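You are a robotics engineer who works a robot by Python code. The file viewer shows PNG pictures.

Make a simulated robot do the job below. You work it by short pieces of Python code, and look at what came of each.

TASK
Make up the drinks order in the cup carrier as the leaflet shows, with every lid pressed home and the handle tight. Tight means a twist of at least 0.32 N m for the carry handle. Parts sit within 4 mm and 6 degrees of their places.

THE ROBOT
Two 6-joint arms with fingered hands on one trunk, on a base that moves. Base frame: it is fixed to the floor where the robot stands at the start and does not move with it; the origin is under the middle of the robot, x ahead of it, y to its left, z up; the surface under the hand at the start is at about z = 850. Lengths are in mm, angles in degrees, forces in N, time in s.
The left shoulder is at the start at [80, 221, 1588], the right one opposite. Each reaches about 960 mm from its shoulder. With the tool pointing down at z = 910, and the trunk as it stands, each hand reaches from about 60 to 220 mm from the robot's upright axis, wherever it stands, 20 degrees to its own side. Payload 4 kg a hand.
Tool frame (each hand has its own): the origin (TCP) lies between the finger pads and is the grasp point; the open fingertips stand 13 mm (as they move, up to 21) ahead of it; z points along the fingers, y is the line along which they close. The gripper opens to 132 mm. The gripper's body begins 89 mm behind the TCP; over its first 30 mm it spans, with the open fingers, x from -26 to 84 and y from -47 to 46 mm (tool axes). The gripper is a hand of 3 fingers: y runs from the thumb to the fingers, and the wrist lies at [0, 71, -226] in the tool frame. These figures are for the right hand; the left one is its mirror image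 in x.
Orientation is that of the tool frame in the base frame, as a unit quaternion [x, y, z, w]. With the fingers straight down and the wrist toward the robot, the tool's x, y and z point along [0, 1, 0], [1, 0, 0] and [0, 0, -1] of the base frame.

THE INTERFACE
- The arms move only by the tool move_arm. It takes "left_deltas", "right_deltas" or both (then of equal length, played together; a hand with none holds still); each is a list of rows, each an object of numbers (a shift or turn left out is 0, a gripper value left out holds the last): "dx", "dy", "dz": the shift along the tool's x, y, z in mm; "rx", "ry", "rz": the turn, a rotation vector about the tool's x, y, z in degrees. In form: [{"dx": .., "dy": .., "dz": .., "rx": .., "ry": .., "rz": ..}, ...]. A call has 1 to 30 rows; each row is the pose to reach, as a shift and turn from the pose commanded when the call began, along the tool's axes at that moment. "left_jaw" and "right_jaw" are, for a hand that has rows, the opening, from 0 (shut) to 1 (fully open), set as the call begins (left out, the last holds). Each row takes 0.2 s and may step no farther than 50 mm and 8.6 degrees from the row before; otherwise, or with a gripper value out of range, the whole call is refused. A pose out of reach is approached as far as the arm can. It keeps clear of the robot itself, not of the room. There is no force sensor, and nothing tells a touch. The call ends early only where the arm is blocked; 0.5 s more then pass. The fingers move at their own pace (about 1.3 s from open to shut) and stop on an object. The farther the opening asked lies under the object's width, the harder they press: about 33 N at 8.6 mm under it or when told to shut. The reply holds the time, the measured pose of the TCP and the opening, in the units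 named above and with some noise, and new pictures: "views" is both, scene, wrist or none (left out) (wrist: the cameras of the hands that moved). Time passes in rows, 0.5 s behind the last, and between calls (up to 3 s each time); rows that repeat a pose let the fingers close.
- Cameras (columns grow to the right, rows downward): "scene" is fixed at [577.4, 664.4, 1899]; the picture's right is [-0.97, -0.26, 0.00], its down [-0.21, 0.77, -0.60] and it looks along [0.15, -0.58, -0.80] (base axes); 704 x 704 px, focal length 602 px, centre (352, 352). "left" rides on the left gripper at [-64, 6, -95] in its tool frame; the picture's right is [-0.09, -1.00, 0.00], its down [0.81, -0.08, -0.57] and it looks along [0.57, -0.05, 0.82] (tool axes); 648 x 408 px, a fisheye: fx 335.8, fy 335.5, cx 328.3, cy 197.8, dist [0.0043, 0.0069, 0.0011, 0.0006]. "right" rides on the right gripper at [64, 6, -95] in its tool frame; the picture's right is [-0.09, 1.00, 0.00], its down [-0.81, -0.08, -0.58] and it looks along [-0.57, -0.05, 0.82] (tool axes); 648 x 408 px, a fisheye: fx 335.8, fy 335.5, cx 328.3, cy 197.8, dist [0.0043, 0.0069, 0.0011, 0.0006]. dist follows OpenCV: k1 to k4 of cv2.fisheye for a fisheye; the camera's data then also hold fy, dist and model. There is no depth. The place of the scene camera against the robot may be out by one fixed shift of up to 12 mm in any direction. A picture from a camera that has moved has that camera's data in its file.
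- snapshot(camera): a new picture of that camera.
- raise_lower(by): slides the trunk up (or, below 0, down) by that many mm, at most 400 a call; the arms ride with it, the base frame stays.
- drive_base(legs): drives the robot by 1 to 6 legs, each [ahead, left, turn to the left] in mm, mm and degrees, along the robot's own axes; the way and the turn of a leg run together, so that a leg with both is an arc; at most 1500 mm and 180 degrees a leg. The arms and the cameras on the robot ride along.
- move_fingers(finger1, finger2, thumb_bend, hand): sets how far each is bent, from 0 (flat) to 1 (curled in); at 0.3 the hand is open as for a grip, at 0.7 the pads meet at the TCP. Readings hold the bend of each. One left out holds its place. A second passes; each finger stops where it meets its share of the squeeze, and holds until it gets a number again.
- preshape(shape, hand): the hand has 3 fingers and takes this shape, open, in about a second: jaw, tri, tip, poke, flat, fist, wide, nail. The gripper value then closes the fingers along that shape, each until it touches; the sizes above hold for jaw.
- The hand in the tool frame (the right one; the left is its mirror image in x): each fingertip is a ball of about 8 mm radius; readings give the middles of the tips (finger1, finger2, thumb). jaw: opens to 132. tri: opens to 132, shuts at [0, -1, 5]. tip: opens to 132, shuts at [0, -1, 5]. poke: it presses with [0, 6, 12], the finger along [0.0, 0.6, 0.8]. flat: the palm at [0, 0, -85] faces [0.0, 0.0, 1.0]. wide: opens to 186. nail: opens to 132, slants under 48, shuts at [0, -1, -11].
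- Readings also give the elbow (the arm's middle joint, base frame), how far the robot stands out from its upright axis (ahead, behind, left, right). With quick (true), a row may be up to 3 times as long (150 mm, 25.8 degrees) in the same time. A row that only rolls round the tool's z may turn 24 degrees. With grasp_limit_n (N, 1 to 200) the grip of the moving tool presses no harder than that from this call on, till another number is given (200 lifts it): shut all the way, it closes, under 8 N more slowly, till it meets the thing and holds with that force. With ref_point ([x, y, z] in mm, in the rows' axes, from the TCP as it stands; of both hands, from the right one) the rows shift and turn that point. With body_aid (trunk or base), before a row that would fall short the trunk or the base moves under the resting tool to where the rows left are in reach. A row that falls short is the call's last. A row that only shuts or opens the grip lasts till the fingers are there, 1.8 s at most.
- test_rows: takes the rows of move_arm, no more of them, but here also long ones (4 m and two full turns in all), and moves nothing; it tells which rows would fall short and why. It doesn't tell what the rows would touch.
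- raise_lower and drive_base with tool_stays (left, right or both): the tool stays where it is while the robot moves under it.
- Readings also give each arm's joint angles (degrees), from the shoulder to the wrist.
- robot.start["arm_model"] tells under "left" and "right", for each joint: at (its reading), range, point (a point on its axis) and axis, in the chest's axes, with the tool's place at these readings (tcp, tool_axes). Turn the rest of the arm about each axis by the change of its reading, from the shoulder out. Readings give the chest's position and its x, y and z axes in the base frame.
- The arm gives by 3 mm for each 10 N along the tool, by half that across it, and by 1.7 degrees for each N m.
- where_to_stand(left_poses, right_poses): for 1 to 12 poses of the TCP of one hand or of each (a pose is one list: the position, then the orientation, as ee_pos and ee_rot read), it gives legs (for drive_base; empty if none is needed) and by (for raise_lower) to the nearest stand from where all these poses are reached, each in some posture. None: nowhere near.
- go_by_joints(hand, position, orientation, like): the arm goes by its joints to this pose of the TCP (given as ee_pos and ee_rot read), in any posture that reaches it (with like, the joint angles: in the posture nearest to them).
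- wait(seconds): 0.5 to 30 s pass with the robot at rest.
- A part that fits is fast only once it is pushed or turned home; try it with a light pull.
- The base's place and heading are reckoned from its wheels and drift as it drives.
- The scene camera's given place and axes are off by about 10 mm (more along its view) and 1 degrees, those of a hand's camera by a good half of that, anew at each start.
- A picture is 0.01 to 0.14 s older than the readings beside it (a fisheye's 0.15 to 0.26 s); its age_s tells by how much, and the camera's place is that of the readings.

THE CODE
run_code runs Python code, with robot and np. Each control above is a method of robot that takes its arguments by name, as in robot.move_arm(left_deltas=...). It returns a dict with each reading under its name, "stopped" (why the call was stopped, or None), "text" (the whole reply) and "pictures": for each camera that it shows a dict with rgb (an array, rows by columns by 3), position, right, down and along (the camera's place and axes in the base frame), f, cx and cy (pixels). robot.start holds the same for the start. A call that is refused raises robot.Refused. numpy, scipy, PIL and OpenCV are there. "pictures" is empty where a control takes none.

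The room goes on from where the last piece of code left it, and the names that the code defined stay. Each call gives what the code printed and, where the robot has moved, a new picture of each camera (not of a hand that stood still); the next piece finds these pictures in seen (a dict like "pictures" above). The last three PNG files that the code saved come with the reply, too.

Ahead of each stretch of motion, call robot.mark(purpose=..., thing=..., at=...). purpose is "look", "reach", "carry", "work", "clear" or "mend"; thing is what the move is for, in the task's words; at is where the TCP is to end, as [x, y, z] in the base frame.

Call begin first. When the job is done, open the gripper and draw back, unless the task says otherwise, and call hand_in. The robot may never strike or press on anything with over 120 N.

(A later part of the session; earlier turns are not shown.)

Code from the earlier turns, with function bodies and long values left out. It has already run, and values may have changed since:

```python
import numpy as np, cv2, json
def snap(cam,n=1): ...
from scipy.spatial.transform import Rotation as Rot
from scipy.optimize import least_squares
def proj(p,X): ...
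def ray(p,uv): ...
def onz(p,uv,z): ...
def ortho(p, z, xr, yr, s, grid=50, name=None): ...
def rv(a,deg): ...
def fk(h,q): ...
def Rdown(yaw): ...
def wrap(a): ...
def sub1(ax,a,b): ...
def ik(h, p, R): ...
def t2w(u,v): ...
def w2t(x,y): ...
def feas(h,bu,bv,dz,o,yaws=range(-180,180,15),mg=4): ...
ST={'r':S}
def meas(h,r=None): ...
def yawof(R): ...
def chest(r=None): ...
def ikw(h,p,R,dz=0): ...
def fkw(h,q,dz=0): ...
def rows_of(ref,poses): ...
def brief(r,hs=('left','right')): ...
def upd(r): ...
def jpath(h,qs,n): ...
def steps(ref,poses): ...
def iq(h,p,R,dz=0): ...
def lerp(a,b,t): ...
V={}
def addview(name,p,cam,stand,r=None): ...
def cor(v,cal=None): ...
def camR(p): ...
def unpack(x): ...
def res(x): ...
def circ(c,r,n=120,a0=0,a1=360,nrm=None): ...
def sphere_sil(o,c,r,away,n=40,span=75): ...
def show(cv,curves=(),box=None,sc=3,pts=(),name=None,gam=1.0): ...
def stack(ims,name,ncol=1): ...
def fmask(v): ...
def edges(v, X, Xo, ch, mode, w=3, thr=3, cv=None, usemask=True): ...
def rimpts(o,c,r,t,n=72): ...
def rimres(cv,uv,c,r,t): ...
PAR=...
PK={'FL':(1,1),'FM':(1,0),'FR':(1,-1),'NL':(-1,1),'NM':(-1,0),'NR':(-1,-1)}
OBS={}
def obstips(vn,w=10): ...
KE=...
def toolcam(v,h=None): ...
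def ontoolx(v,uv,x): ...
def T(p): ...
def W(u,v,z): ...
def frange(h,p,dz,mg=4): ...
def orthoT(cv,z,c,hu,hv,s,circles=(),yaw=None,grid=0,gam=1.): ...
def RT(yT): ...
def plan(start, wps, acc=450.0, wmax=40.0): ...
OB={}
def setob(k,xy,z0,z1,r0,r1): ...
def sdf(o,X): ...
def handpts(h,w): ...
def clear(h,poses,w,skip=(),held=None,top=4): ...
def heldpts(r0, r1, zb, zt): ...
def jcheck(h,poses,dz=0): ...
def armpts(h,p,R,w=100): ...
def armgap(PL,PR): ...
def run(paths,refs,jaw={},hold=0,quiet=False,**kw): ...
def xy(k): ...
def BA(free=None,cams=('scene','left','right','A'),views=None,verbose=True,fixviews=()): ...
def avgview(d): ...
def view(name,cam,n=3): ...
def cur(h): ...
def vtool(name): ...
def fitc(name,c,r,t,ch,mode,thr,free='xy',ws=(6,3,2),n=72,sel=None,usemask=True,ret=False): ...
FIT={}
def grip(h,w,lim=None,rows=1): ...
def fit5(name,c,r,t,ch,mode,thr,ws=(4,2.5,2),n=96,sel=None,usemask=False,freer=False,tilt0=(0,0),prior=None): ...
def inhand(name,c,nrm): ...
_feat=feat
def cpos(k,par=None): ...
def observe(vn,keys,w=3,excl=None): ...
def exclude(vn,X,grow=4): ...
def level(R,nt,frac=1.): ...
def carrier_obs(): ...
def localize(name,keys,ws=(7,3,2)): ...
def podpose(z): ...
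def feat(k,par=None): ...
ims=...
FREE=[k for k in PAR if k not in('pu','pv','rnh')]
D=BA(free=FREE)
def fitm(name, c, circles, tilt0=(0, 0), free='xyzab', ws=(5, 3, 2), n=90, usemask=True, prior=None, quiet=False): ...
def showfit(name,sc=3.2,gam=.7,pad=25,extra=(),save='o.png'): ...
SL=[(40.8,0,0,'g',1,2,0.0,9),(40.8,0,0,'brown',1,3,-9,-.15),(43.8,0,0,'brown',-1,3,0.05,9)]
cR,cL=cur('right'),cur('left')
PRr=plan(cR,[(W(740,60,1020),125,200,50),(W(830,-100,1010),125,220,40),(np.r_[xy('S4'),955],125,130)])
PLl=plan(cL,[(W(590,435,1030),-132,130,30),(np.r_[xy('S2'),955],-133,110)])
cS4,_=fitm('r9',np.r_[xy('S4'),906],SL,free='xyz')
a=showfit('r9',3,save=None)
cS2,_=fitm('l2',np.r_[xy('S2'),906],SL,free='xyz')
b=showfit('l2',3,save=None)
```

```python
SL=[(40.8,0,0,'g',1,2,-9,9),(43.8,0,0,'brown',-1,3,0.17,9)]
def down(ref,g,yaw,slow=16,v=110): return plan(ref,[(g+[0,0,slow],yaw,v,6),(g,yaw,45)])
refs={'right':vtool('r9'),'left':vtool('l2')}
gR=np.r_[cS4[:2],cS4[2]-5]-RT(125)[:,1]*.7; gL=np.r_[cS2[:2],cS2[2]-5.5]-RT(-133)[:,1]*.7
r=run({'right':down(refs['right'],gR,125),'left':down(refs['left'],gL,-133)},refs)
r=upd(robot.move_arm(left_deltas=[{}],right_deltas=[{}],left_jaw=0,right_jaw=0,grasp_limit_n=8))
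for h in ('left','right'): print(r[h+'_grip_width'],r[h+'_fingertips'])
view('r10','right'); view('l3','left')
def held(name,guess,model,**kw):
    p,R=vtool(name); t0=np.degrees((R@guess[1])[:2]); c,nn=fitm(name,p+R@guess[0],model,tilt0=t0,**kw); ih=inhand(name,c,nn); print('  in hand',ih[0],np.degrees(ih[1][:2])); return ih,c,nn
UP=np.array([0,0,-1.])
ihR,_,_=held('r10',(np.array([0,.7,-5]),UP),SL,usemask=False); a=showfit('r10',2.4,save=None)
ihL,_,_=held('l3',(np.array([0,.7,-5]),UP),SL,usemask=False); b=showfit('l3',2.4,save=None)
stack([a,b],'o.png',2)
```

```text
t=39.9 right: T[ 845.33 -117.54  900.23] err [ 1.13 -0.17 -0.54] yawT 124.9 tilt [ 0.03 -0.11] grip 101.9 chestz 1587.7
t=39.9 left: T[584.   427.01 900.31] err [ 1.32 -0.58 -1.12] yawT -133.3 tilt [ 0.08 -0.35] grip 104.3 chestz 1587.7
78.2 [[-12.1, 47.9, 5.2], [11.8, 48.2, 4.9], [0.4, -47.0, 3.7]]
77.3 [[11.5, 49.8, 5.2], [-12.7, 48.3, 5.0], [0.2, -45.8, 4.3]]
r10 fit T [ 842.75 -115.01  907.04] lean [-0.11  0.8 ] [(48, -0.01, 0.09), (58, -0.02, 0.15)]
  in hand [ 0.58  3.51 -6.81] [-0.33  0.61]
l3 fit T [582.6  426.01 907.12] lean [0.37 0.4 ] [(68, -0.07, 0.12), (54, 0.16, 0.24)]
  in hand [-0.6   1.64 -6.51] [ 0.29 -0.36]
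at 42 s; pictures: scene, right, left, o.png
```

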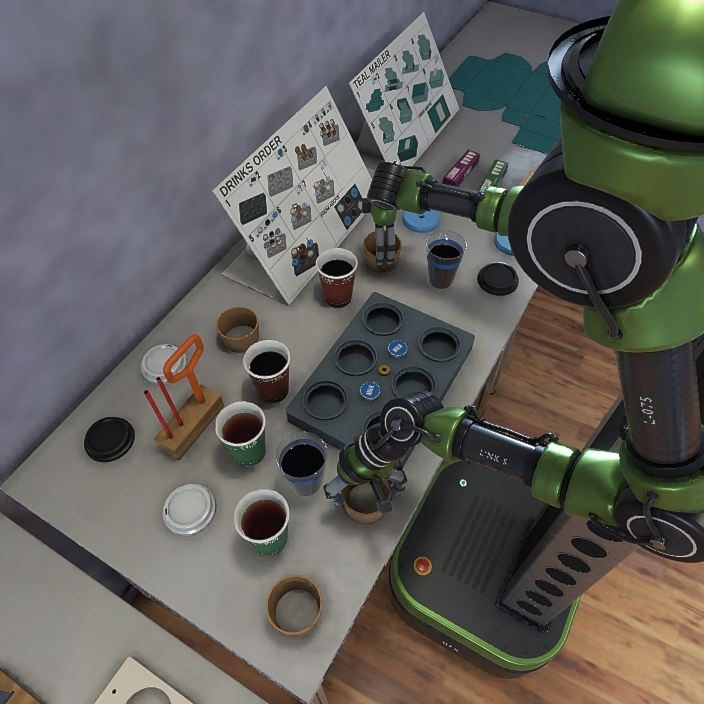

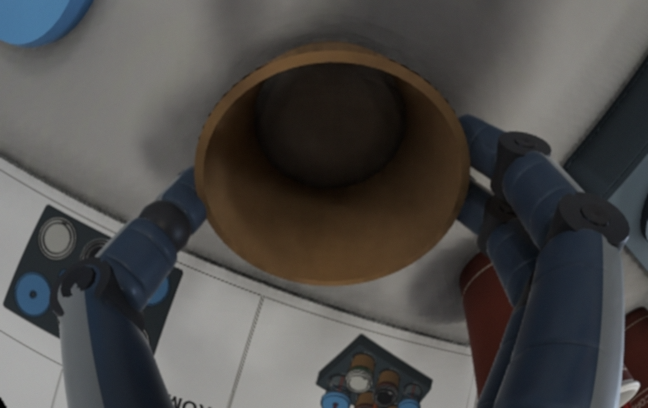

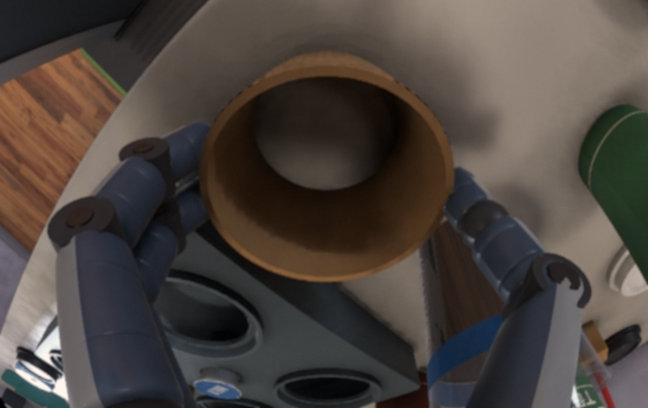

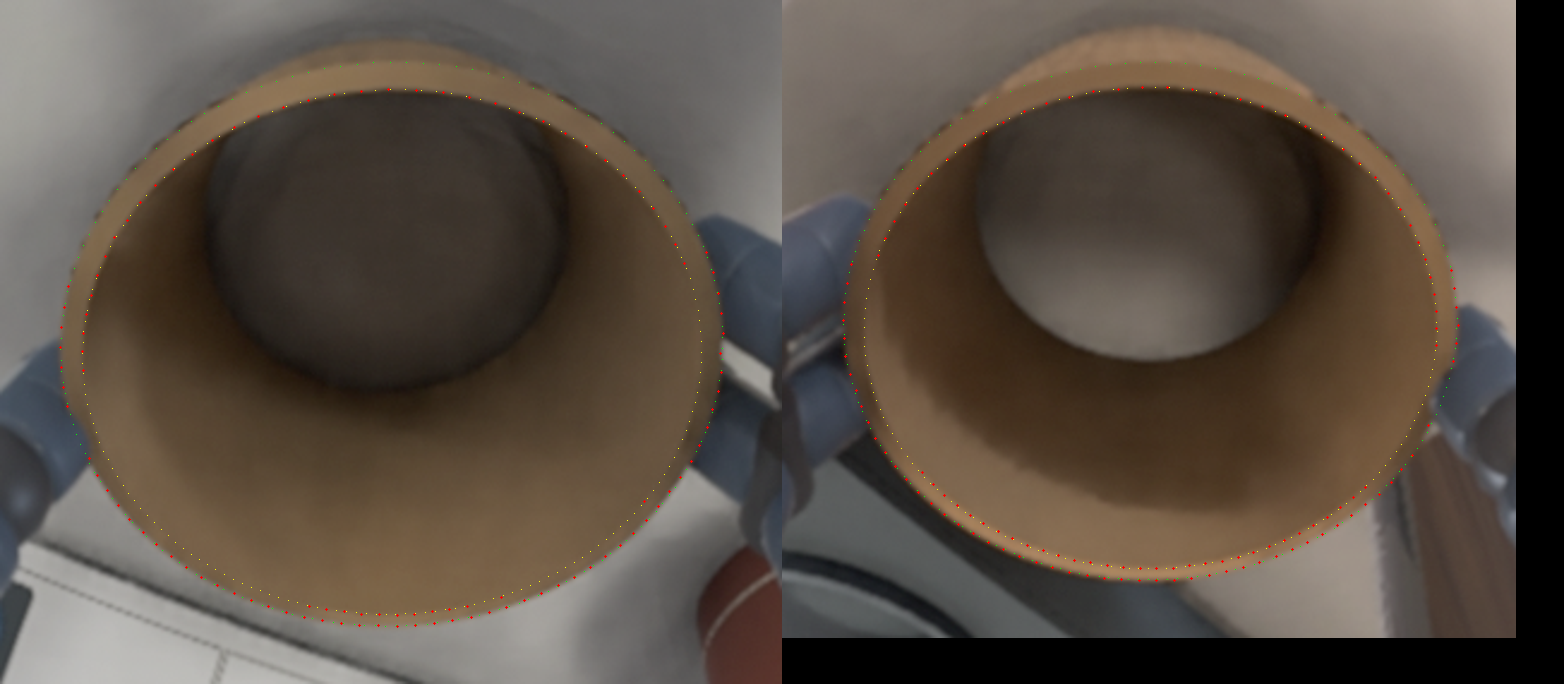

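```python
OB.pop('S2'); OB.pop('S4')
cR,cL=cur('right'),cur('left'); HS=heldpts(38,44,49,-7)
def over(k,R,ih,dz,z):  # TCP pose that puts the held axis (dz below its top) over pocket k
    p=np.r_[cpos(k),0]-R@(ih[0]-ih[1]*dz); p[2]=z; return p
PLl=plan(cL,[(cL[0]+[0,0,72],-133,130,25),(W(620,330,978),-130,170,50),(over('FL',RT(-128),ihL,55,972),-128,150)])
PRr=plan(cR,[(cR[0]+[0,0,72],125,130,25),(W(760,30,978),125,170,50),(over('NR',RT(125),ihR,55,972),125,170)])
print(len(PRr),len(PLl),jcheck('right',PRr),jcheck('left',PLl),clear('right',PRr,80,held=HS),clear('left',PLl,80,held=HS),armgap(PLl,PRr))
print(clear('left',[(over('FL',RT(-128),ihL,55,z),RT(-128)) for z in (972,938)],98),clear('right',[(over('NR',RT(125),ihR,55,z),RT(125)) for z in (972,938)],98))
```

```text
14 12 margin 16 maxstep 5 elbow z 1211 q [-47. -20.   0. 112. -40. -99. -82.] margin 25 maxstep 9 elbow z 1211 q [ -25.   -7.    0.  101.  -39.  -85. -103.] {'table': 11, 'R2': 20, 'M2': 26, 'ringNR': 28} {'C1': 10, 'table': 10, 'carrier': 20, 'M1': 27} 39
{'M1': 23, 'ringFL': 32, 'R1': 33, 'carrier': 36} {'ringNR': 31, 'carrier': 36, 'ringNM': 36, 'ringFR': 66}
at 42 s; pictures: none, as the robot has not moved
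```

```python
PLl=plan(cL,[(cL[0]+[0,0,72],-133,130,25),(W(595,310,978),-130,170,50),(over('FL',RT(-128),ihL,55,972),-128,150)])
print(len(PLl),jcheck('left',PLl),clear('left',PLl,80,held=HS),armgap(PLl,PRr))
if armgap(PLl,PRr)>15:
    robot.mark(purpose='carry',thing='sleeves',at=list(map(float,np.r_[cpos('FL'),939])))
    r=run({'right':PRr,'left':PLl},{'right':cR,'left':cL})
    view('r11','right'); view('l4','left')
    ihR,cr_,nr_=held('r11',ihR,SL,usemask=False); ihL,cl_,nl_=held('l4',ihL,SL,usemask=False)
    ims=[]
    for n in ('r11','l4'):
        cv=cor(V[n]); ims.append(show(cv,[circ(np.r_[cpos(k),897.5],42.6,200) for k in PK]+[rimpts(cv['position'],*feat('nut')[:3])[0]],None,2,gam=.6))
    stack(ims,'o.png')
```

```text
13 margin 25 maxstep 10 elbow z 1211 q [ -25.   -7.    0.  101.  -39.  -85. -103.] {'table': 10, 'C1': 16, 'carrier': 20, 'M1': 22} 32
t=45.8 right: T[614.02  67.5  971.76] err [ 1.3   1.75 -0.24] yawT 125.0 tilt [-0.15 -0.08] grip 76.0 chestz 1587.7
t=45.8 left: T[746.06 299.81 971.46] err [ 1.1   0.33 -0.54] yawT -128.0 tilt [0.07 0.07] grip 78.1 chestz 1587.7
r11 fit T [609.76  68.42 981.52] lean [-1.83  0.31] [(54, -0.06, 0.12), (58, 0.15, 0.26)]
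  in hand [ 2.99  3.19 -9.76] [1.49 1.33]
l4 fit T [744.61 298.78 977.85] lean [ 0.41 -0.4 ] [(46, 0.03, 0.11), (46, -0.08, 0.2)]
  in hand [-0.5   1.7  -6.39] [ 0.58 -0.03]
at 46 s; pictures: scene, right, left, o.png
```

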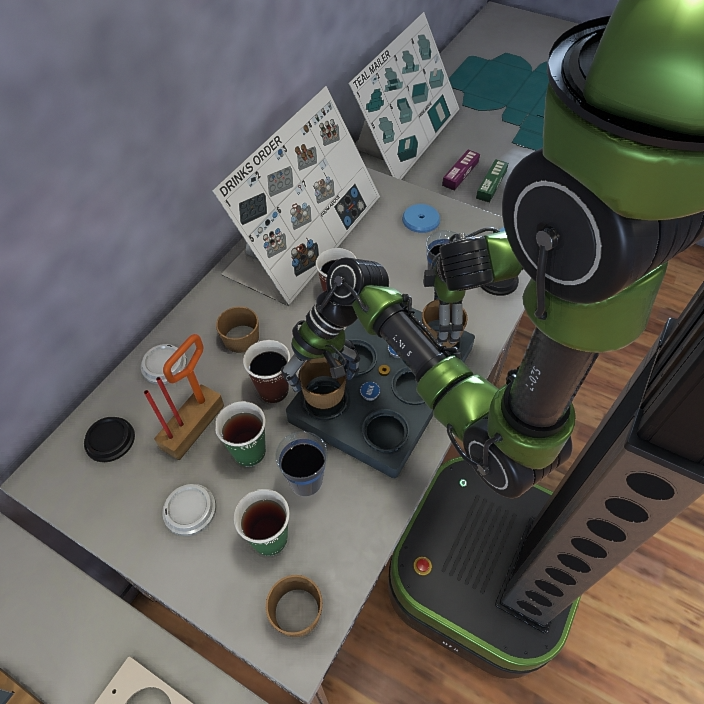

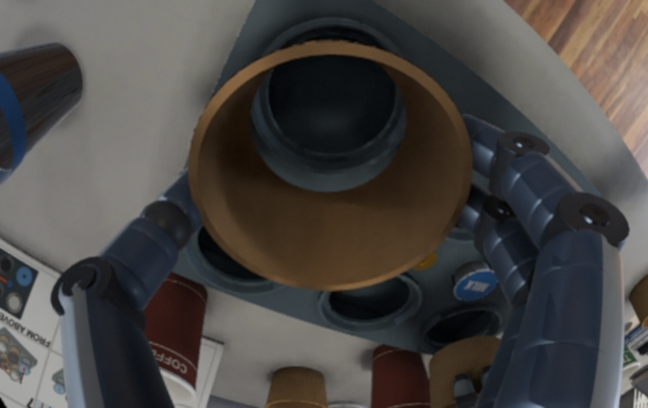

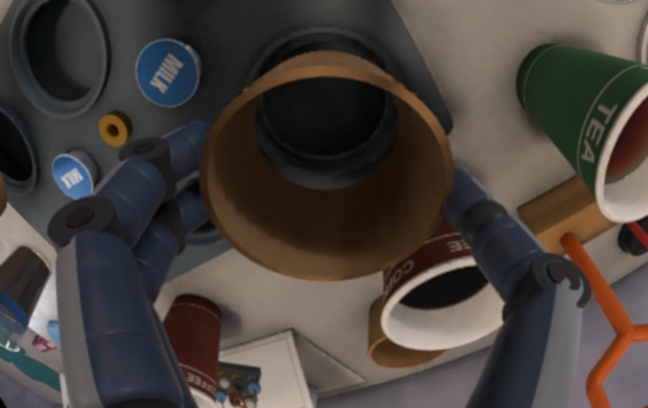

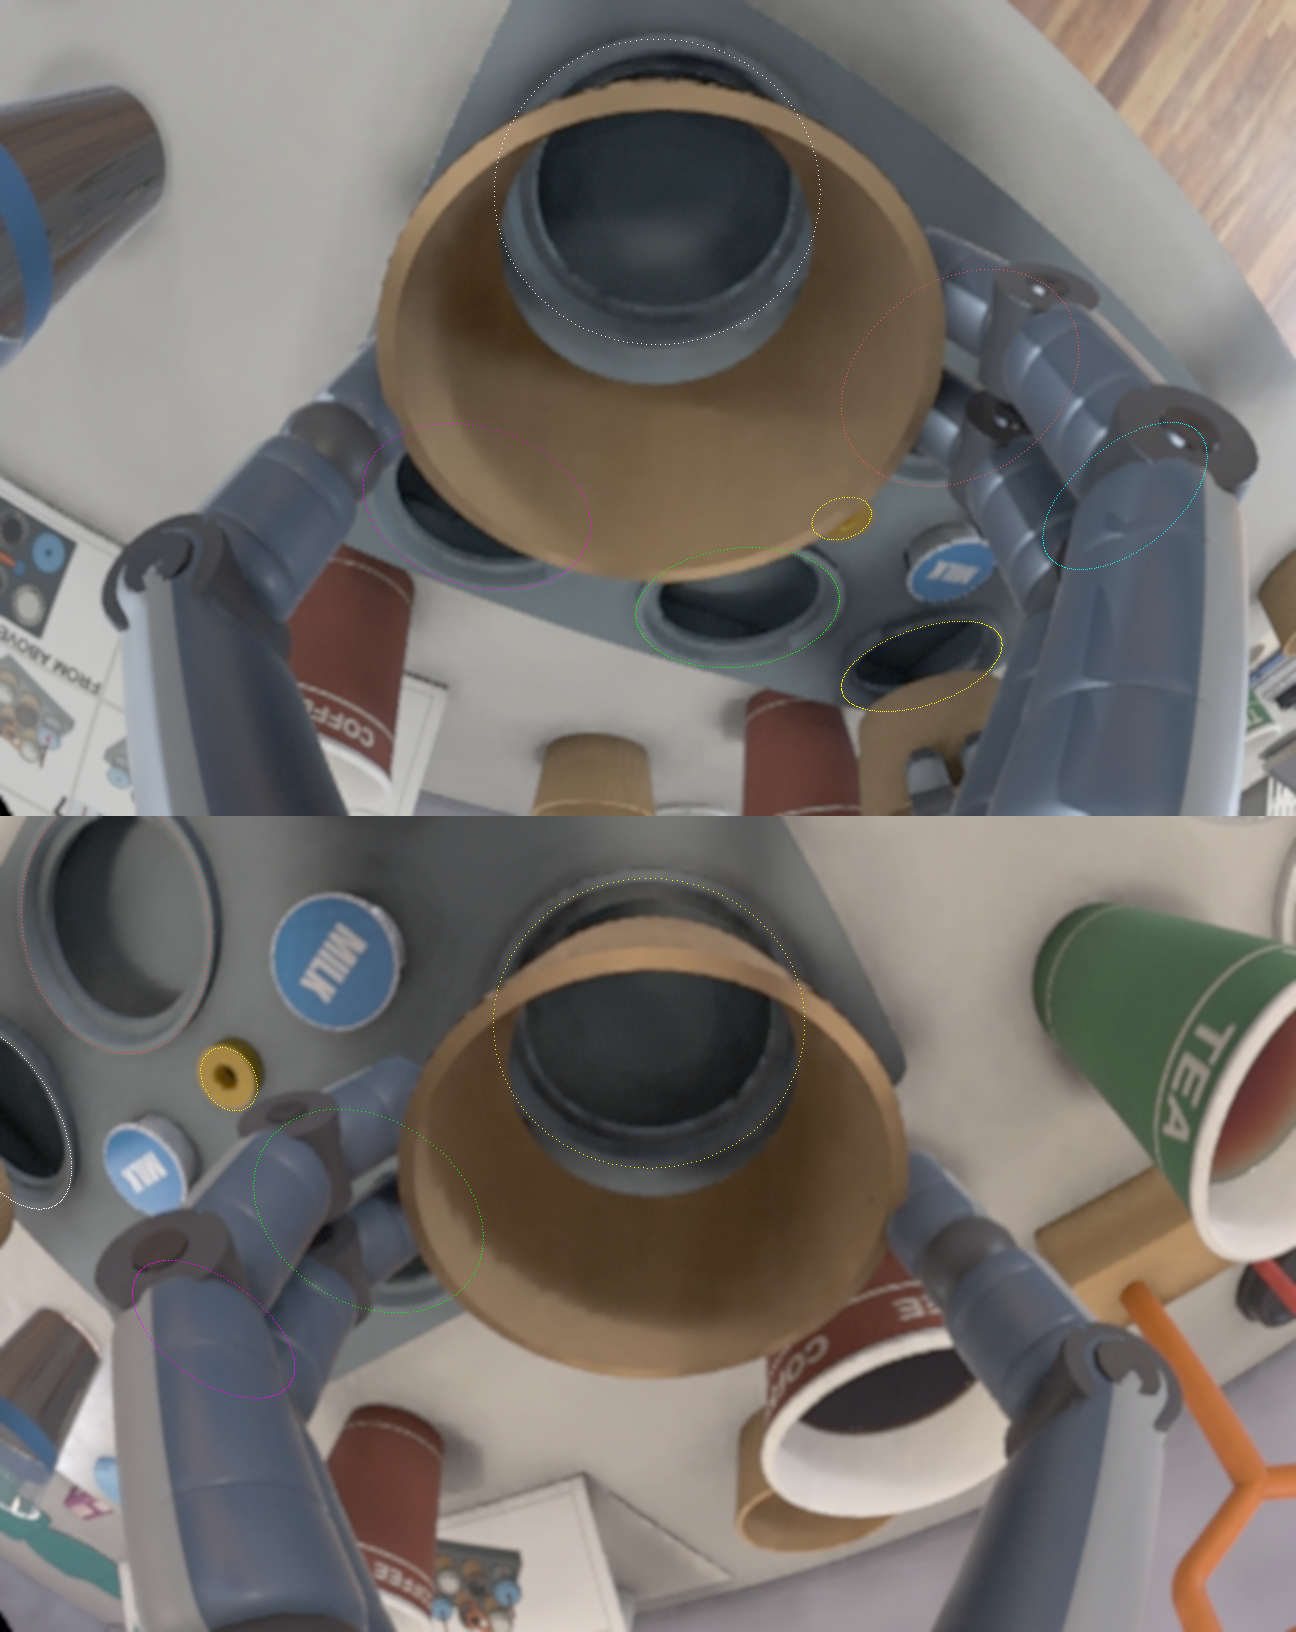

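```python
def polymask(vn,X):
    m=np.zeros(V[vn]['rgb'].shape[:2],np.uint8); cv2.fillConvexPoly(m,cv2.convexHull(proj(cor(V[vn]),X).round().astype(np.int32)),1); return m>0
def exclsleeve(vn,c,n):
    m=polymask(vn,np.vstack([circ(c,44,60,nrm=n),circ(c-n*56,38,60,nrm=n)]))&~(polymask(vn,circ(c,40.8,60,nrm=n))&polymask(vn,circ(c-n*56,35,60,nrm=n)))
    V[vn]['excl']=cv2.dilate(m.astype(np.uint8),np.ones((11,11),np.uint8))>0
exclsleeve('r11',cr_,nr_); exclsleeve('l4',cl_,nl_)
localize('r11',['pNR','pFM','pFR'],(4,2.5,2)); localize('l4',['pFL','pNM','nut','pNR'],(3,2))
def seat(h,vn,k,ih,yaw,ztop,dz,pre=14,v=70,lev=1.):
    ref=vtool(vn); R1=level(RT(yaw),ih[1],lev); p=over(k,R1,ih,dz,ztop-(R1@ih[0])[2])
    return ref,plan(ref,[(p+[0,0,pre],R1,v,5),(p,R1,28)])
refR,PRr=seat('right','r11','NR',ihR,125,946.5,55); refL,PLl=seat('left','l4','FL',ihL,-128,946.5,55)
print(len(PRr),len(PLl),T(PRr[-1][0]),T(PLl[-1][0]))
r=run({'right':PRr,'left':PLl},{'right':refR,'left':refL})
view('r12','right'); view('l5','left')
for n,ih,k in (('r12',ihR,'NR'),('l5',ihL,'FL')): held(n,ih,SL,usemask=False); print(w2t(*cpos(k)))
```

```text
r11 corr [-0.56 -2.21  1.19  0.05 -0.12  0.09] {'pNR': (33, 0.14), 'pFM': (29, 0.3), 'pFR': (14, 0.22)}
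l4 corr [ 0.89 -0.72 -0.37  0.06 -0.06  0.06] {'pFL': (30, 0.09), 'pNM': (28, 0.09), 'nut': (14, 0.57), 'pNR': (10, 0.25)}
5 5 [614.24  66.77 936.6 ] [744.54 299.45 940.12]
t=47.3 right: T[613.56  68.62 935.82] err [-0.68  1.85 -0.77] yawT 124.9 tilt [-1.67  0.24] grip 75.9 chestz 1587.7
t=47.3 left: T[742.58 299.69 940.87] err [-1.96  0.24  0.76] yawT -127.9 tilt [ 0.15 -0.  ] grip 78.1 chestz 1587.7
r12 fit T [609.65  69.55 945.89] lean [0.18 0.29] [(52, -0.05, 0.09), (61, 0.04, 0.13)]
  in hand [ 2.89  3.21 -9.94] [0.92 1.29]
[610.3   67.63]
l5 fit T [741.12 298.68 947.36] lean [ 0.52 -0.27] [(46, 0.02, 0.09), (46, -0.02, 0.17)]
  in hand [-0.52  1.68 -6.49] [ 0.69 -0.2 ]
[743.05 298.46]
at 47 s; pictures: scene, right, left
```

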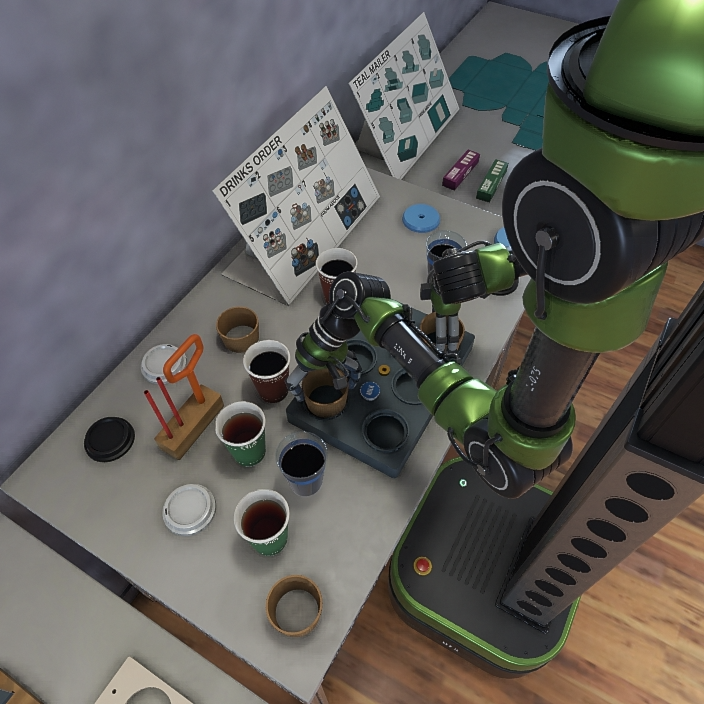

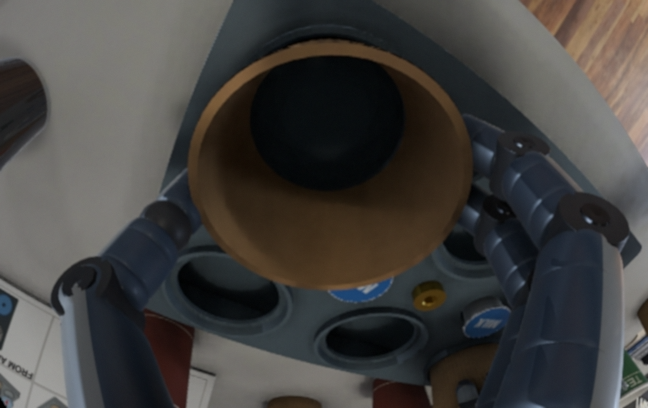

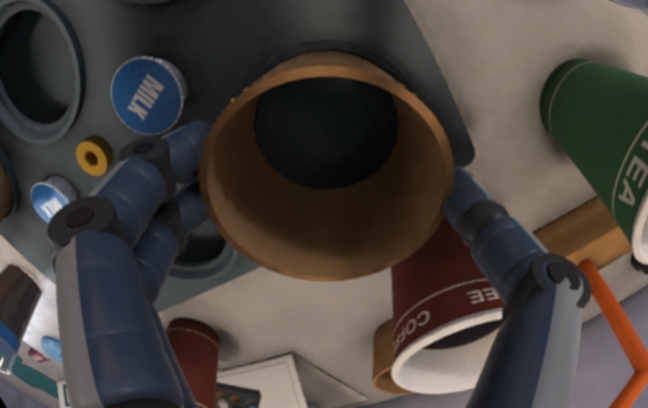

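```python
for n,ih,k,ks in (('r12',ihR,'NR',['pFM','pFR','nut']),('l5',ihL,'FL',['pNM','nut','pFM'])):
    _,c,nn=held(n,ih,SL,usemask=False,quiet=True); exclsleeve(n,c,nn); localize(n,ks,(5,2.5,2)); _,c,nn=held(n,ih,SL,usemask=False); print(k,w2t(*cpos(k)))
for k in ('NR','FL'): setob('sl'+k,cpos(k),889,946.5,38,44)
cR,cL=cur('right'),cur('left')
def lift(ref,dz,v=130,hold=2,R=None): return [ref]*hold+plan(ref,[(ref[0]+[0,0,dz],ref[1] if R is None else R,v)])
robot.mark(purpose='clear',thing='sleeves',at=list(map(float,cL[0]+[0,0,50])))
r=run({'right':lift(cR,50),'left':lift(cL,50)},{'right':cR,'left':cL},jaw={'right':102,'left':102})
view('r13','right'); view('l6','left')
for n,k in (('r13','NR'),('l6','FL')): fitm(n,np.r_[cpos(k),946.5],SL); print(w2t(*cpos(k)))
cR,cL=cur('right'),cur('left')
PLl=plan(cL,[(W(690,370,1035),-122,200,60),(np.r_[xy('S1'),1035],-103,220)])
PRr=plan(cR,[(W(680,70,1040),128,200,60),(W(860,150,1040),140,220,60),(np.r_[xy('S3'),1035],150,200)])
print(len(PRr),len(PLl),jcheck('right',PRr),jcheck('left',PLl),clear('right',PRr,102),clear('left',PLl,102),armgap(PLl,PRr))
print(clear('right',[(np.r_[xy('S3'),z],RT(150)) for z in (1035,990,950,900)],104,skip=('S3',)),clear('left',[(np.r_[xy('S1'),z],RT(-103)) for z in (1035,990,950,900)],104,skip=('S1',)))
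```

```text
in hand [ 2.89  3.21 -9.94] [0.92 1.29]
r12 corr [-0.82 -1.08  0.45  0.11 -0.05 -0.01] {'pFM': (30, 0.37), 'pFR': (28, 0.08), 'nut': (14, 0.4)}
r12 fit T [609.23  68.44 946.44] lean [0.11 0.2 ] [(52, -0.05, 0.09), (61, 0.03, 0.13)]
  in hand [ 2.89  3.21 -9.94] [0.92 1.29]
NR [610.3   67.63]
  in hand [-0.52  1.68 -6.49] [ 0.69 -0.2 ]
l5 corr [ 0.2  -1.44 -1.39 -0.04 -0.02  0.11] {'pNM': (20, 0.41), 'nut': (14, 0.47), 'pFM': (6, 0.69)}
l5 fit T [741.66 297.42 945.91] lean [ 0.59 -0.23] [(43, -0.0, 0.09), (46, -0.01, 0.2)]
  in hand [-0.52  1.68 -6.47] [ 0.69 -0.22]
FL [743.05 298.46]
t=49.9 right: T[612.72  67.86 984.79] err [-0.85 -0.75 -1.03] yawT 124.9 tilt [-1.63  0.25] grip 101.3 chestz 1587.7
t=49.9 left: T[741.84 299.54 990.85] err [-0.74 -0.15 -0.02] yawT -128.0 tilt [0.11 0.01] grip 101.6 chestz 1587.7
r13 fit T [609.12  69.   946.5 ] lean [0.31 0.66] [(67, -0.07, 0.12), (56, 0.1, 0.12)]
[610.3   67.63]
l6 fit T [740.94 298.19 948.38] lean [ 1.12 -0.09] [(58, -0.06, 0.11), (54, 0.05, 0.14)]
[743.05 298.46]
13 12 margin 13 maxstep 13 elbow z 1211 q [ -31.   46.    0.   35.  -39.  -65. -106.] margin 21 maxstep 10 elbow z 1212 q [  47.  -19.    0.  122.  -20.  -68. -149.] {'slNR': 33, 'R2': 61, 'R1': 65, 'handle': 69} {'C1': 32, 'slFL': 37, 'R1': 49, 'G1': 55} 48
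{'table': 38, 'R1': 41, 'handle': 53, 'leaf': 84} {'table': 38, 'G1': 56, 'C1': 112, 'carrier': 213}
at 50 s; pictures: scene, right, left
```

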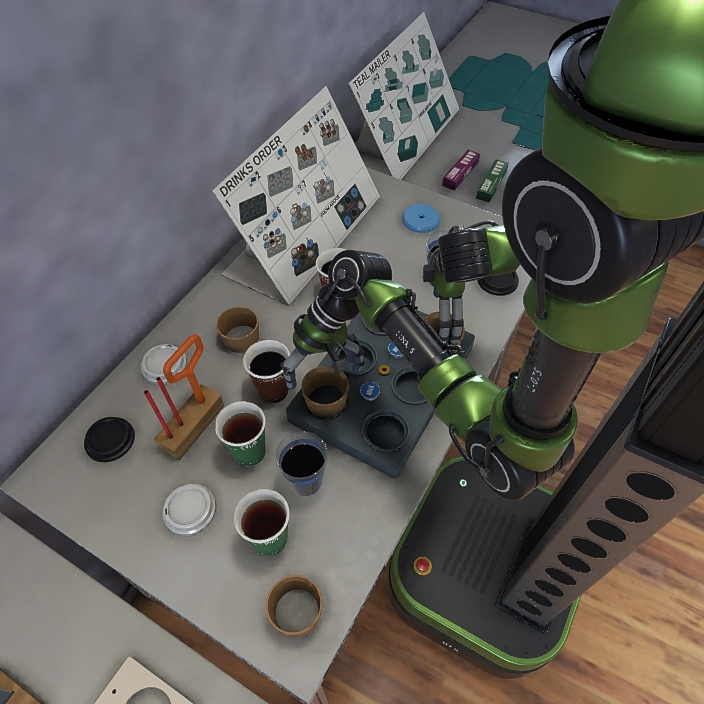

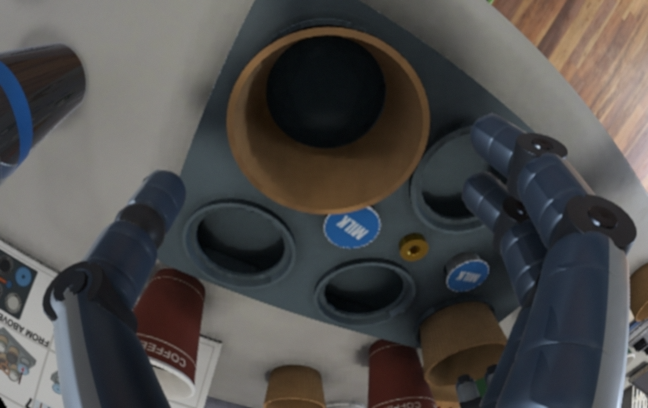

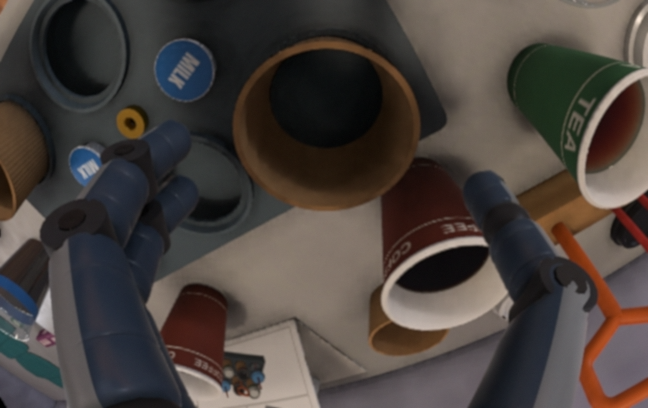

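```python
robot.mark(purpose='reach',thing='last two sleeves',at=list(map(float,np.r_[xy('S1'),900])))
r=run({'right':PRr,'left':PLl},{'right':cR,'left':cL},jaw={'right':104,'left':104})
view('r14','right'); view('l7','left'); view('s1','scene')
cS3,_=fitm('r14',np.r_[xy('S3'),906],SL,free='xy',usemask=False); print(w2t(*xy('S3')))
cS1,_=fitm('l7',np.r_[xy('S1'),906],SL,free='xy',usemask=False); print(w2t(*xy('S1')))
print(T(cS3-vtool('r14')[0]),T(cS1-vtool('l7')[0]))
```

```text
t=53.9 right: T[ 996.55  237.18 1034.19] err [-0.25  0.46 -0.81] yawT 150.1 tilt [-0.27 -0.05] grip 103.0 chestz 1587.6
t=53.9 left: T[ 588.27  643.51 1032.25] err [ 0.44  1.01 -2.75] yawT -103.1 tilt [-0.11 -0.18] grip 103.3 chestz 1587.6
r14 fit T [996.03 236.3  906.  ] lean [0. 0.] [(83, -0.03, 0.11), (48, 0.05, 0.12)]
[996.8  236.72]
l7 fit T [586.94 641.62 906.  ] lean [0. 0.] [(90, -0.13, 0.16), (47, -0.09, 0.09)]
[587.83 642.51]
[  -0.51   -0.89 -128.19] [  -1.33   -1.9  -126.25]
at 54 s; pictures: scene, right, left
```

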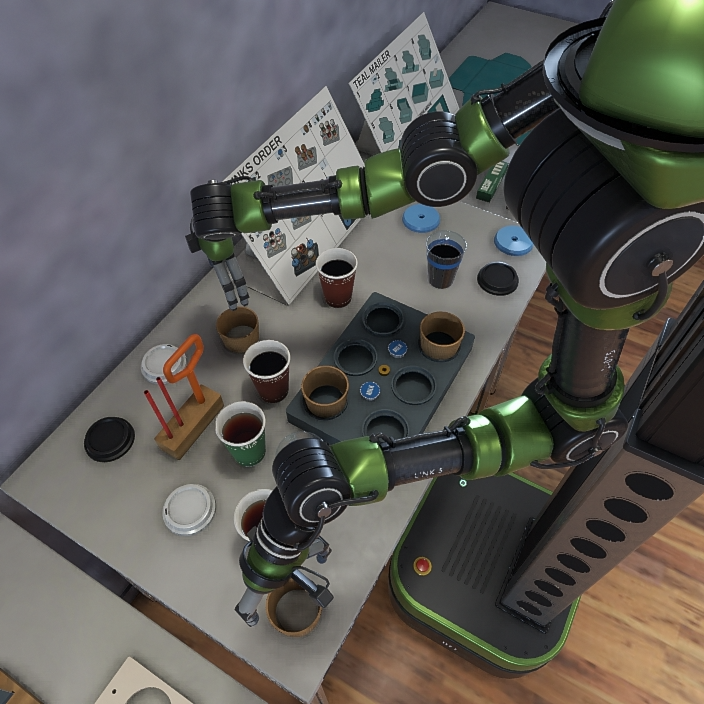

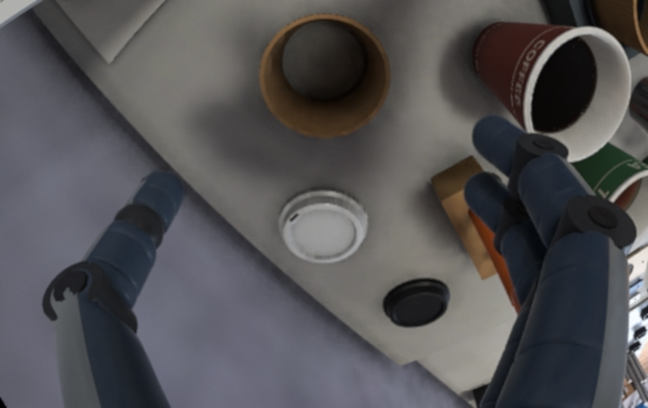

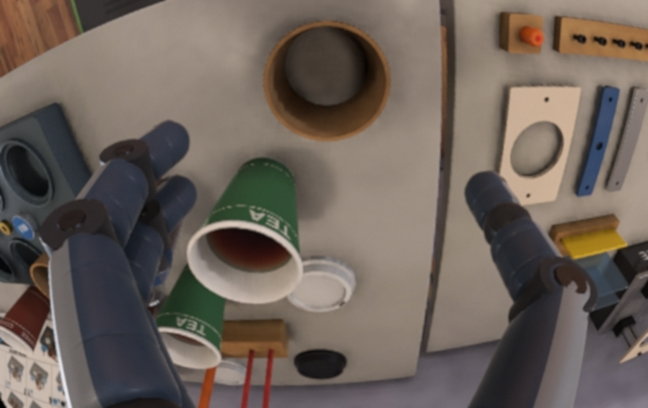

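```python
r=upd(robot.raise_lower(by=-132)); brief(r)
view('r15','right'); view('l8','left')
pr,Rr_=vtool('r15'); pl,Rl_=vtool('l8')
ihR,_,_=held('r15',(Rr_.T@(cS3-pr),UP),SL,usemask=False); ihL,_,_=held('l8',(Rl_.T@(cS1-pl),UP),SL,usemask=False)
```

```text
t=56.2 stopped=None chest=[358.6, 74.1, 1455.6]
 left: [733.7 466.8 901.9] yawT=-103.0 tilt=[ 0.06 -0.25] grip=103.3 q=[47.7, -19.5, 0.0, 122.4, -19.4, -67.8, -149.5]
 right: [1024.   -29.2  902.9] yawT=150.0 tilt=[-0.19  0.17] grip=103.0 q=[-31.3, 44.1, 0.0, 38.1, -38.1, -66.2, -107.4]
r15 fit T [994.74 237.36 906.02] lean [-0.02  0.41] [(55, 0.05, 0.14), (59, -0.05, 0.11)]
  in hand [ 0.61  0.98 -3.05] [-0.22  0.42]
l8 fit T [587.75 641.52 905.89] lean [-0.08  0.2 ] [(62, 0.02, 0.1), (58, -0.1, 0.22)]
  in hand [-0.9   0.25 -4.9 ] [-0.22 -0.08]
at 56 s; pictures: scene, right, left
```

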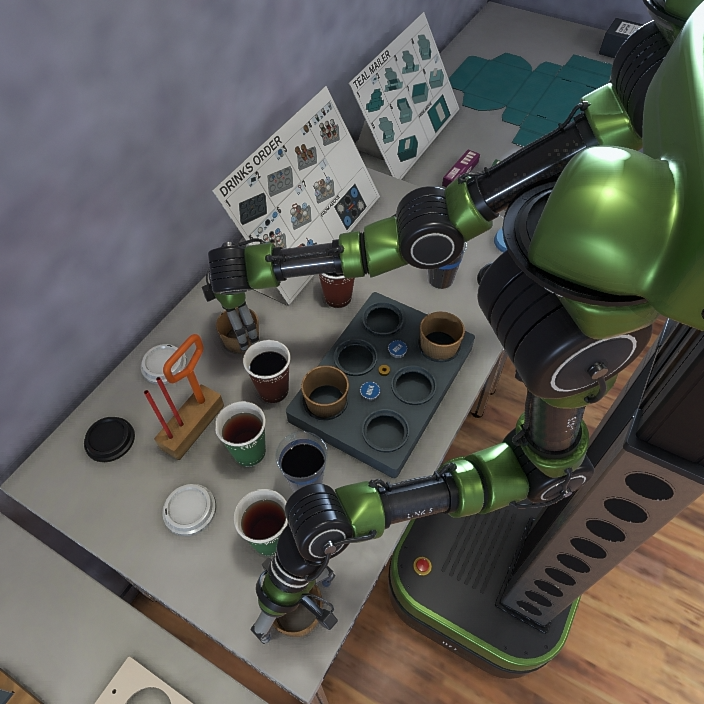

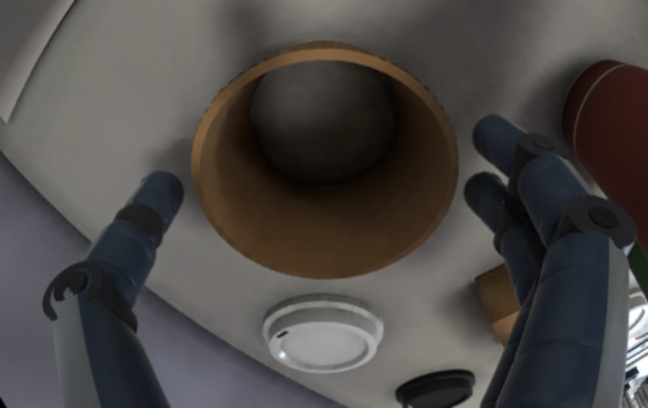

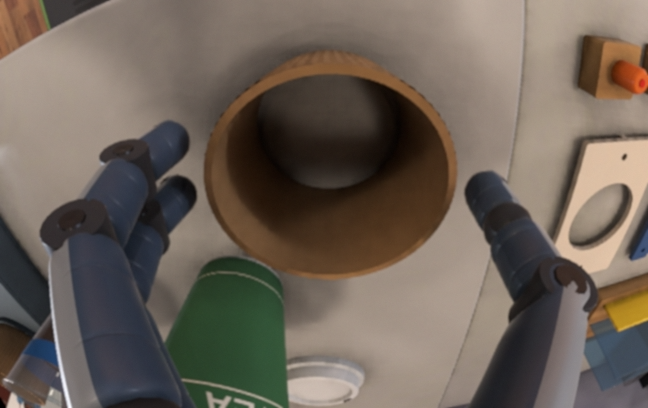

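```python
r=upd(robot.move_arm(left_deltas=[{}],right_deltas=[{}],left_jaw=0,right_jaw=0,grasp_limit_n=8))
print(r['left_grip_width'],r['right_grip_width'])
assert 70<r['left_grip_width']<90 and 70<r['right_grip_width']<90
robot.mark(purpose='carry',thing='last two sleeves',at=list(map(float,np.r_[cpos('FM'),940])))
r=upd(robot.raise_lower(by=r['trunk travel left (down, up)'][1])); brief(r)
OB.pop('S1'); OB.pop('S3')
view('r16','right'); view('l9','left')
ihR,_,_=held('r16',ihR,SL,usemask=False); ihL,_,_=held('l9',ihL,SL,usemask=False)
cR,cL=cur('right'),cur('left')
PRr=plan(cR,[(W(790,185,1020),133,190,40),(over('FM',RT(130),ihR,55,972),130,110)])
PLl=plan(cL,[(W(575,440,1020),-125,140)])
print(len(PRr),len(PLl),jcheck('right',PRr),jcheck('left',PLl),clear('right',PRr,80,held=HS),clear('left',PLl,80,held=HS),armgap(PLl,PRr))
print(clear('right',[(over('FM',RT(130),ihR,55,z),RT(130)) for z in (972,938)],100))
```

```text
77.9 78.2
t=60.0 stopped=None chest=[357.8, 73.9, 1587.8]
 left: [ 735.3  468.  1032.9] yawT=-103.0 tilt=[ 0.08 -0.14] grip=76.2 q=[47.7, -19.5, 0.0, 122.2, -19.5, -67.6, -149.4]
 right: [1023.3  -28.2 1032.4] yawT=150.0 tilt=[-0.19  0.17] grip=78.2 q=[-31.4, 44.0, 0.0, 38.0, -38.1, -66.1, -107.3]
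r16 fit T [ 994.94  236.97 1036.96] lean [-0.09  0.69] [(33, -0.04, 0.1), (55, 0.01, 0.16)]
  in hand [ 0.77  0.27 -4.01] [-0.31  0.77]
l9 fit T [ 587.41  642.44 1040.66] lean [-6.91 -1.86] [(34, 0.28, 0.46), (37, -0.5, 0.67)]
  in hand [-1.75  0.55 -8.54] [-6.26  3.54]
10 9 margin 19 maxstep 11 elbow z 1218 q [-45.   5.   0.  87. -40. -96. -88.] margin 16 maxstep 9 elbow z 1223 q [  -1.  -39.    0.  131.  -34.  -70. -118.] {'R1': 26, 'slFL': 28, 'ringFM': 28, 'nut': 30} {'G1': 32, 'C1': 35, 'carrier': 92, 'ringNL': 99} 113
{'slFL': 15, 'M1': 22, 'ringFM': 32, 'carrier': 36}
at 60 s; pictures: scene, right, left
```

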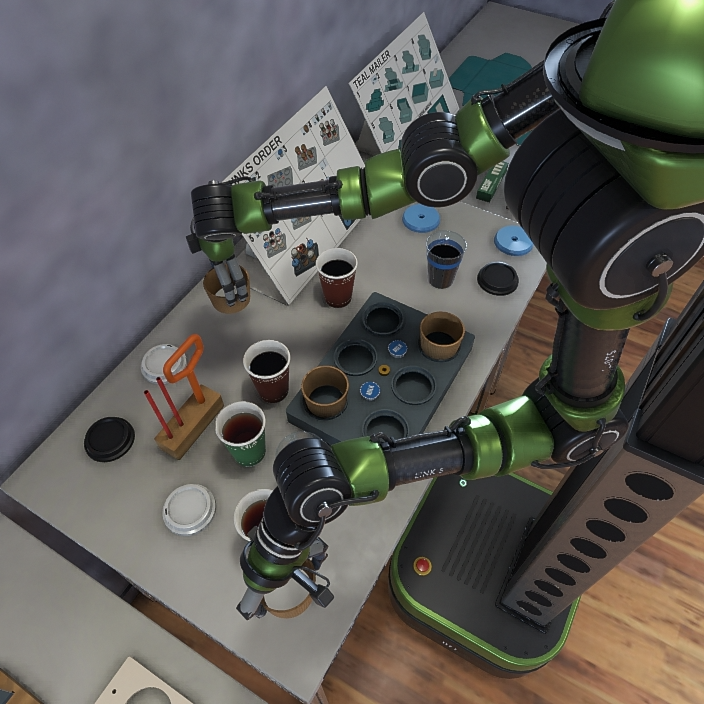

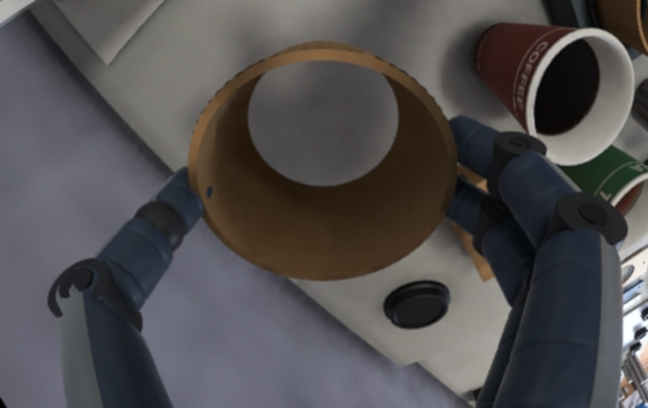

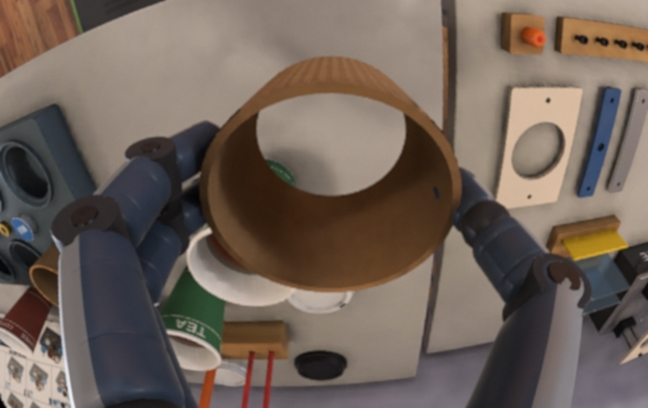

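```python
SL=[(40.8,0,0,'g',1,2,0.3,9),(40.8,0,0,0,0,4,-9,.3),(43.8,0,0,'brown',-1,3,0.3,9),(35.,-56,0,0,0,4,0.15,9)]
ihL,c,nn=held('l9',(np.array([3,0,-8.]),np.array([.1,0,-1])/1.005),SL,usemask=False,ws=(14,8,4,2)); b=showfit('l9',2.6,save=None)
ihR,_,_=held('r16',ihR,SL,usemask=False); a=showfit('r16',2.6,save=None)
stack([a,b],'o.png',2); print(ST['r']['left_fingertips'],ST['r']['right_fingertips'])
```

```text
l9 fit T [ 591.49  641.8  1043.38] lean [ 1.68 -1.  ] [(28, -0.09, 0.12), (37, 0.0, 0.14), (41, -0.24, 0.44), (51, 0.3, 0.3)]
  in hand [  2.37   0.25 -11.25] [1.92 0.75]
r16 fit T [ 995.02  237.   1036.67] lean [-0.39  0.09] [(2, 0.11, 0.11), (33, -0.04, 0.15), (49, -0.22, 0.39), (51, 0.19, 0.19)]
  in hand [ 0.7   0.22 -3.72] [0.36 0.73]
[[-11.8, 45.1, 4.5], [11.5, 47.6, 4.8], [0.4, -47.8, 2.9]] [[12.0, 48.3, 4.0], [-12.5, 47.3, 5.3], [0.2, -48.8, 4.0]]
at 60 s; pictures: o.png
```

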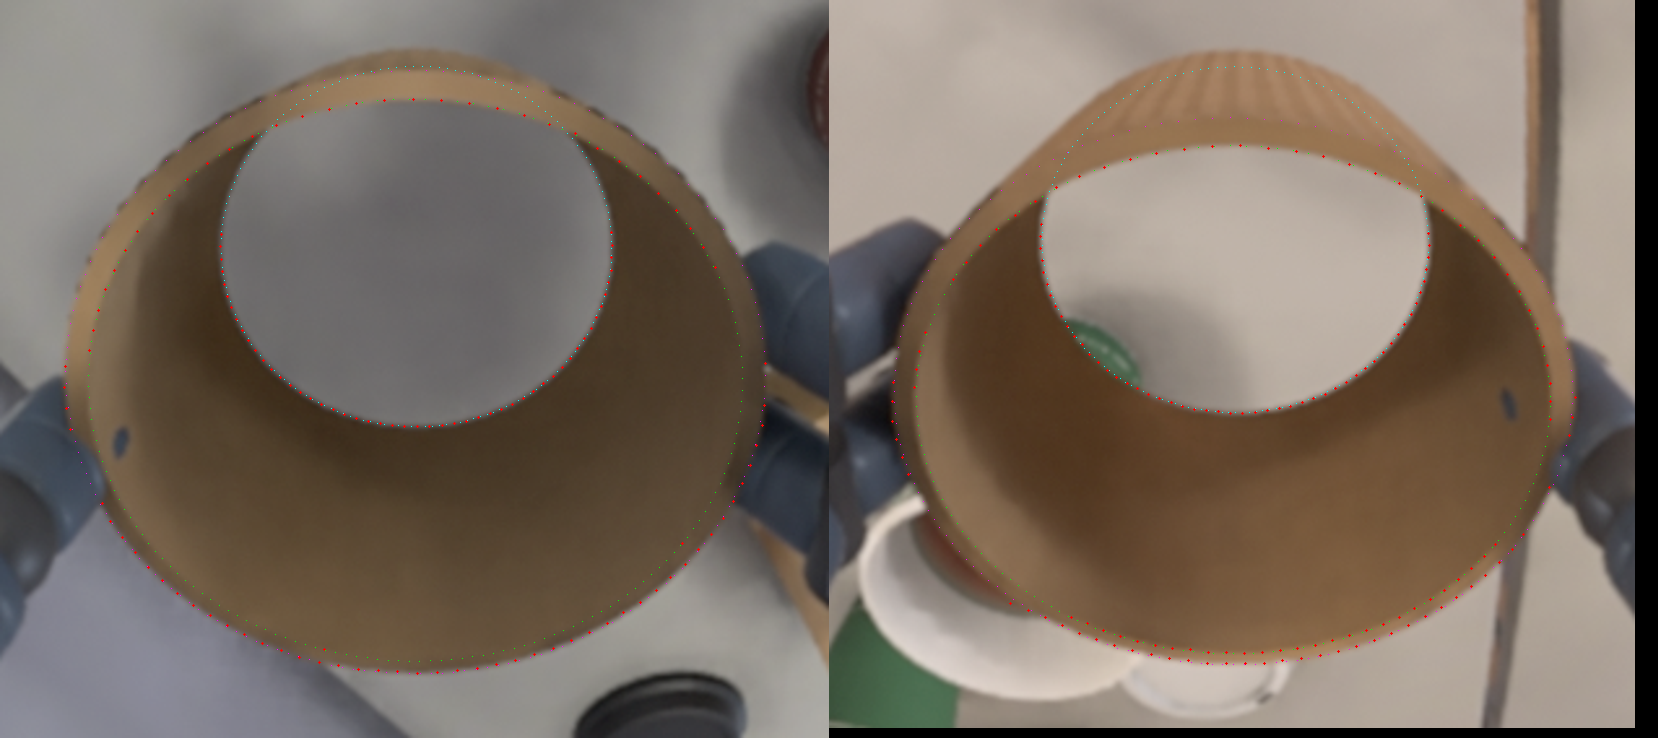

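```python
r=run({'right':PRr,'left':PLl},{'right':cR,'left':cL})
view('r17','right')
ihR,c,nn=held('r17',ihR,SL,usemask=False,ws=(10,5,3,2)); exclsleeve('r17',c,nn)
localize('r17',['pFM','nut','pFR'],(5,2.5,2))
refR,PRr=seat('right','r17','FM',ihR,130,946.3,55)
print(len(PRr),T(PRr[-1][0]),clear('right',PRr,100))
show(cor(V['r17']),FIT['Xs'][1:]+[rimpts(cor(V['r17'])['position'],*feat(k)[:3],150)[0] for k in KE['r17']],None,2,[u for kk,u in OBS.items() if kk[0]=='r17'],'o.png',.6);
```

```text
t=62.0 right: T[ 930.42  219.59 1029.75] err [187.18  35.69  57.75] yawT 144.2 tilt [-0.09 -0.05] grip 78.2 chestz 1587.8
t=62.0 left: T[ 584.44  595.6  1030.41] err [  9.44 155.6   10.41] yawT -108.1 tilt [ 0.19 -0.08] grip 76.2 chestz 1587.8
r17 fit T [ 929.88  219.22 1033.31] lean [-0.74  0.17] [(5, 0.08, 0.09), (31, -0.0, 0.18), (44, -0.23, 0.41), (52, 0.19, 0.19)]
  in hand [ 0.62  0.23 -3.56] [0.39 0.74]
Traceback (most recent call last):
  File "code47", line 5, in <module>
    localize('r17',['pFM','nut','pFR'],(5,2.5,2))
    ~~~~~~~~^^^^^^^^^^^^^^^^^^^^^^^^^^^^^^^^^^^^^
  File "code32", line 5, in localize
    observe(name,keys,w); D=BA(free=[],cams=(),views=[name],verbose=False)
                            ~~^^^^^^^^^^^^^^^^^^^^^^^^^^^^^^^^^^^^^^^^^^^^
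  File "code21", line 38, in BA
    s=least_squares(f,x0,method='lm',max_nfev=6000,xtol=1e-5,ftol=1e-5); cal,par,cp=un(s.x); CAL.update(cal); PAR.update(par); CPT.update(cp)
  File "code21", line 35, in f
    o=np.concatenate(o); o=np.sign(o)*np.sqrt(np.log1p((o/1.5)**2))*1.5
ValueError: need at least one array to concatenate
at 62 s; pictures: scene, right, left
```

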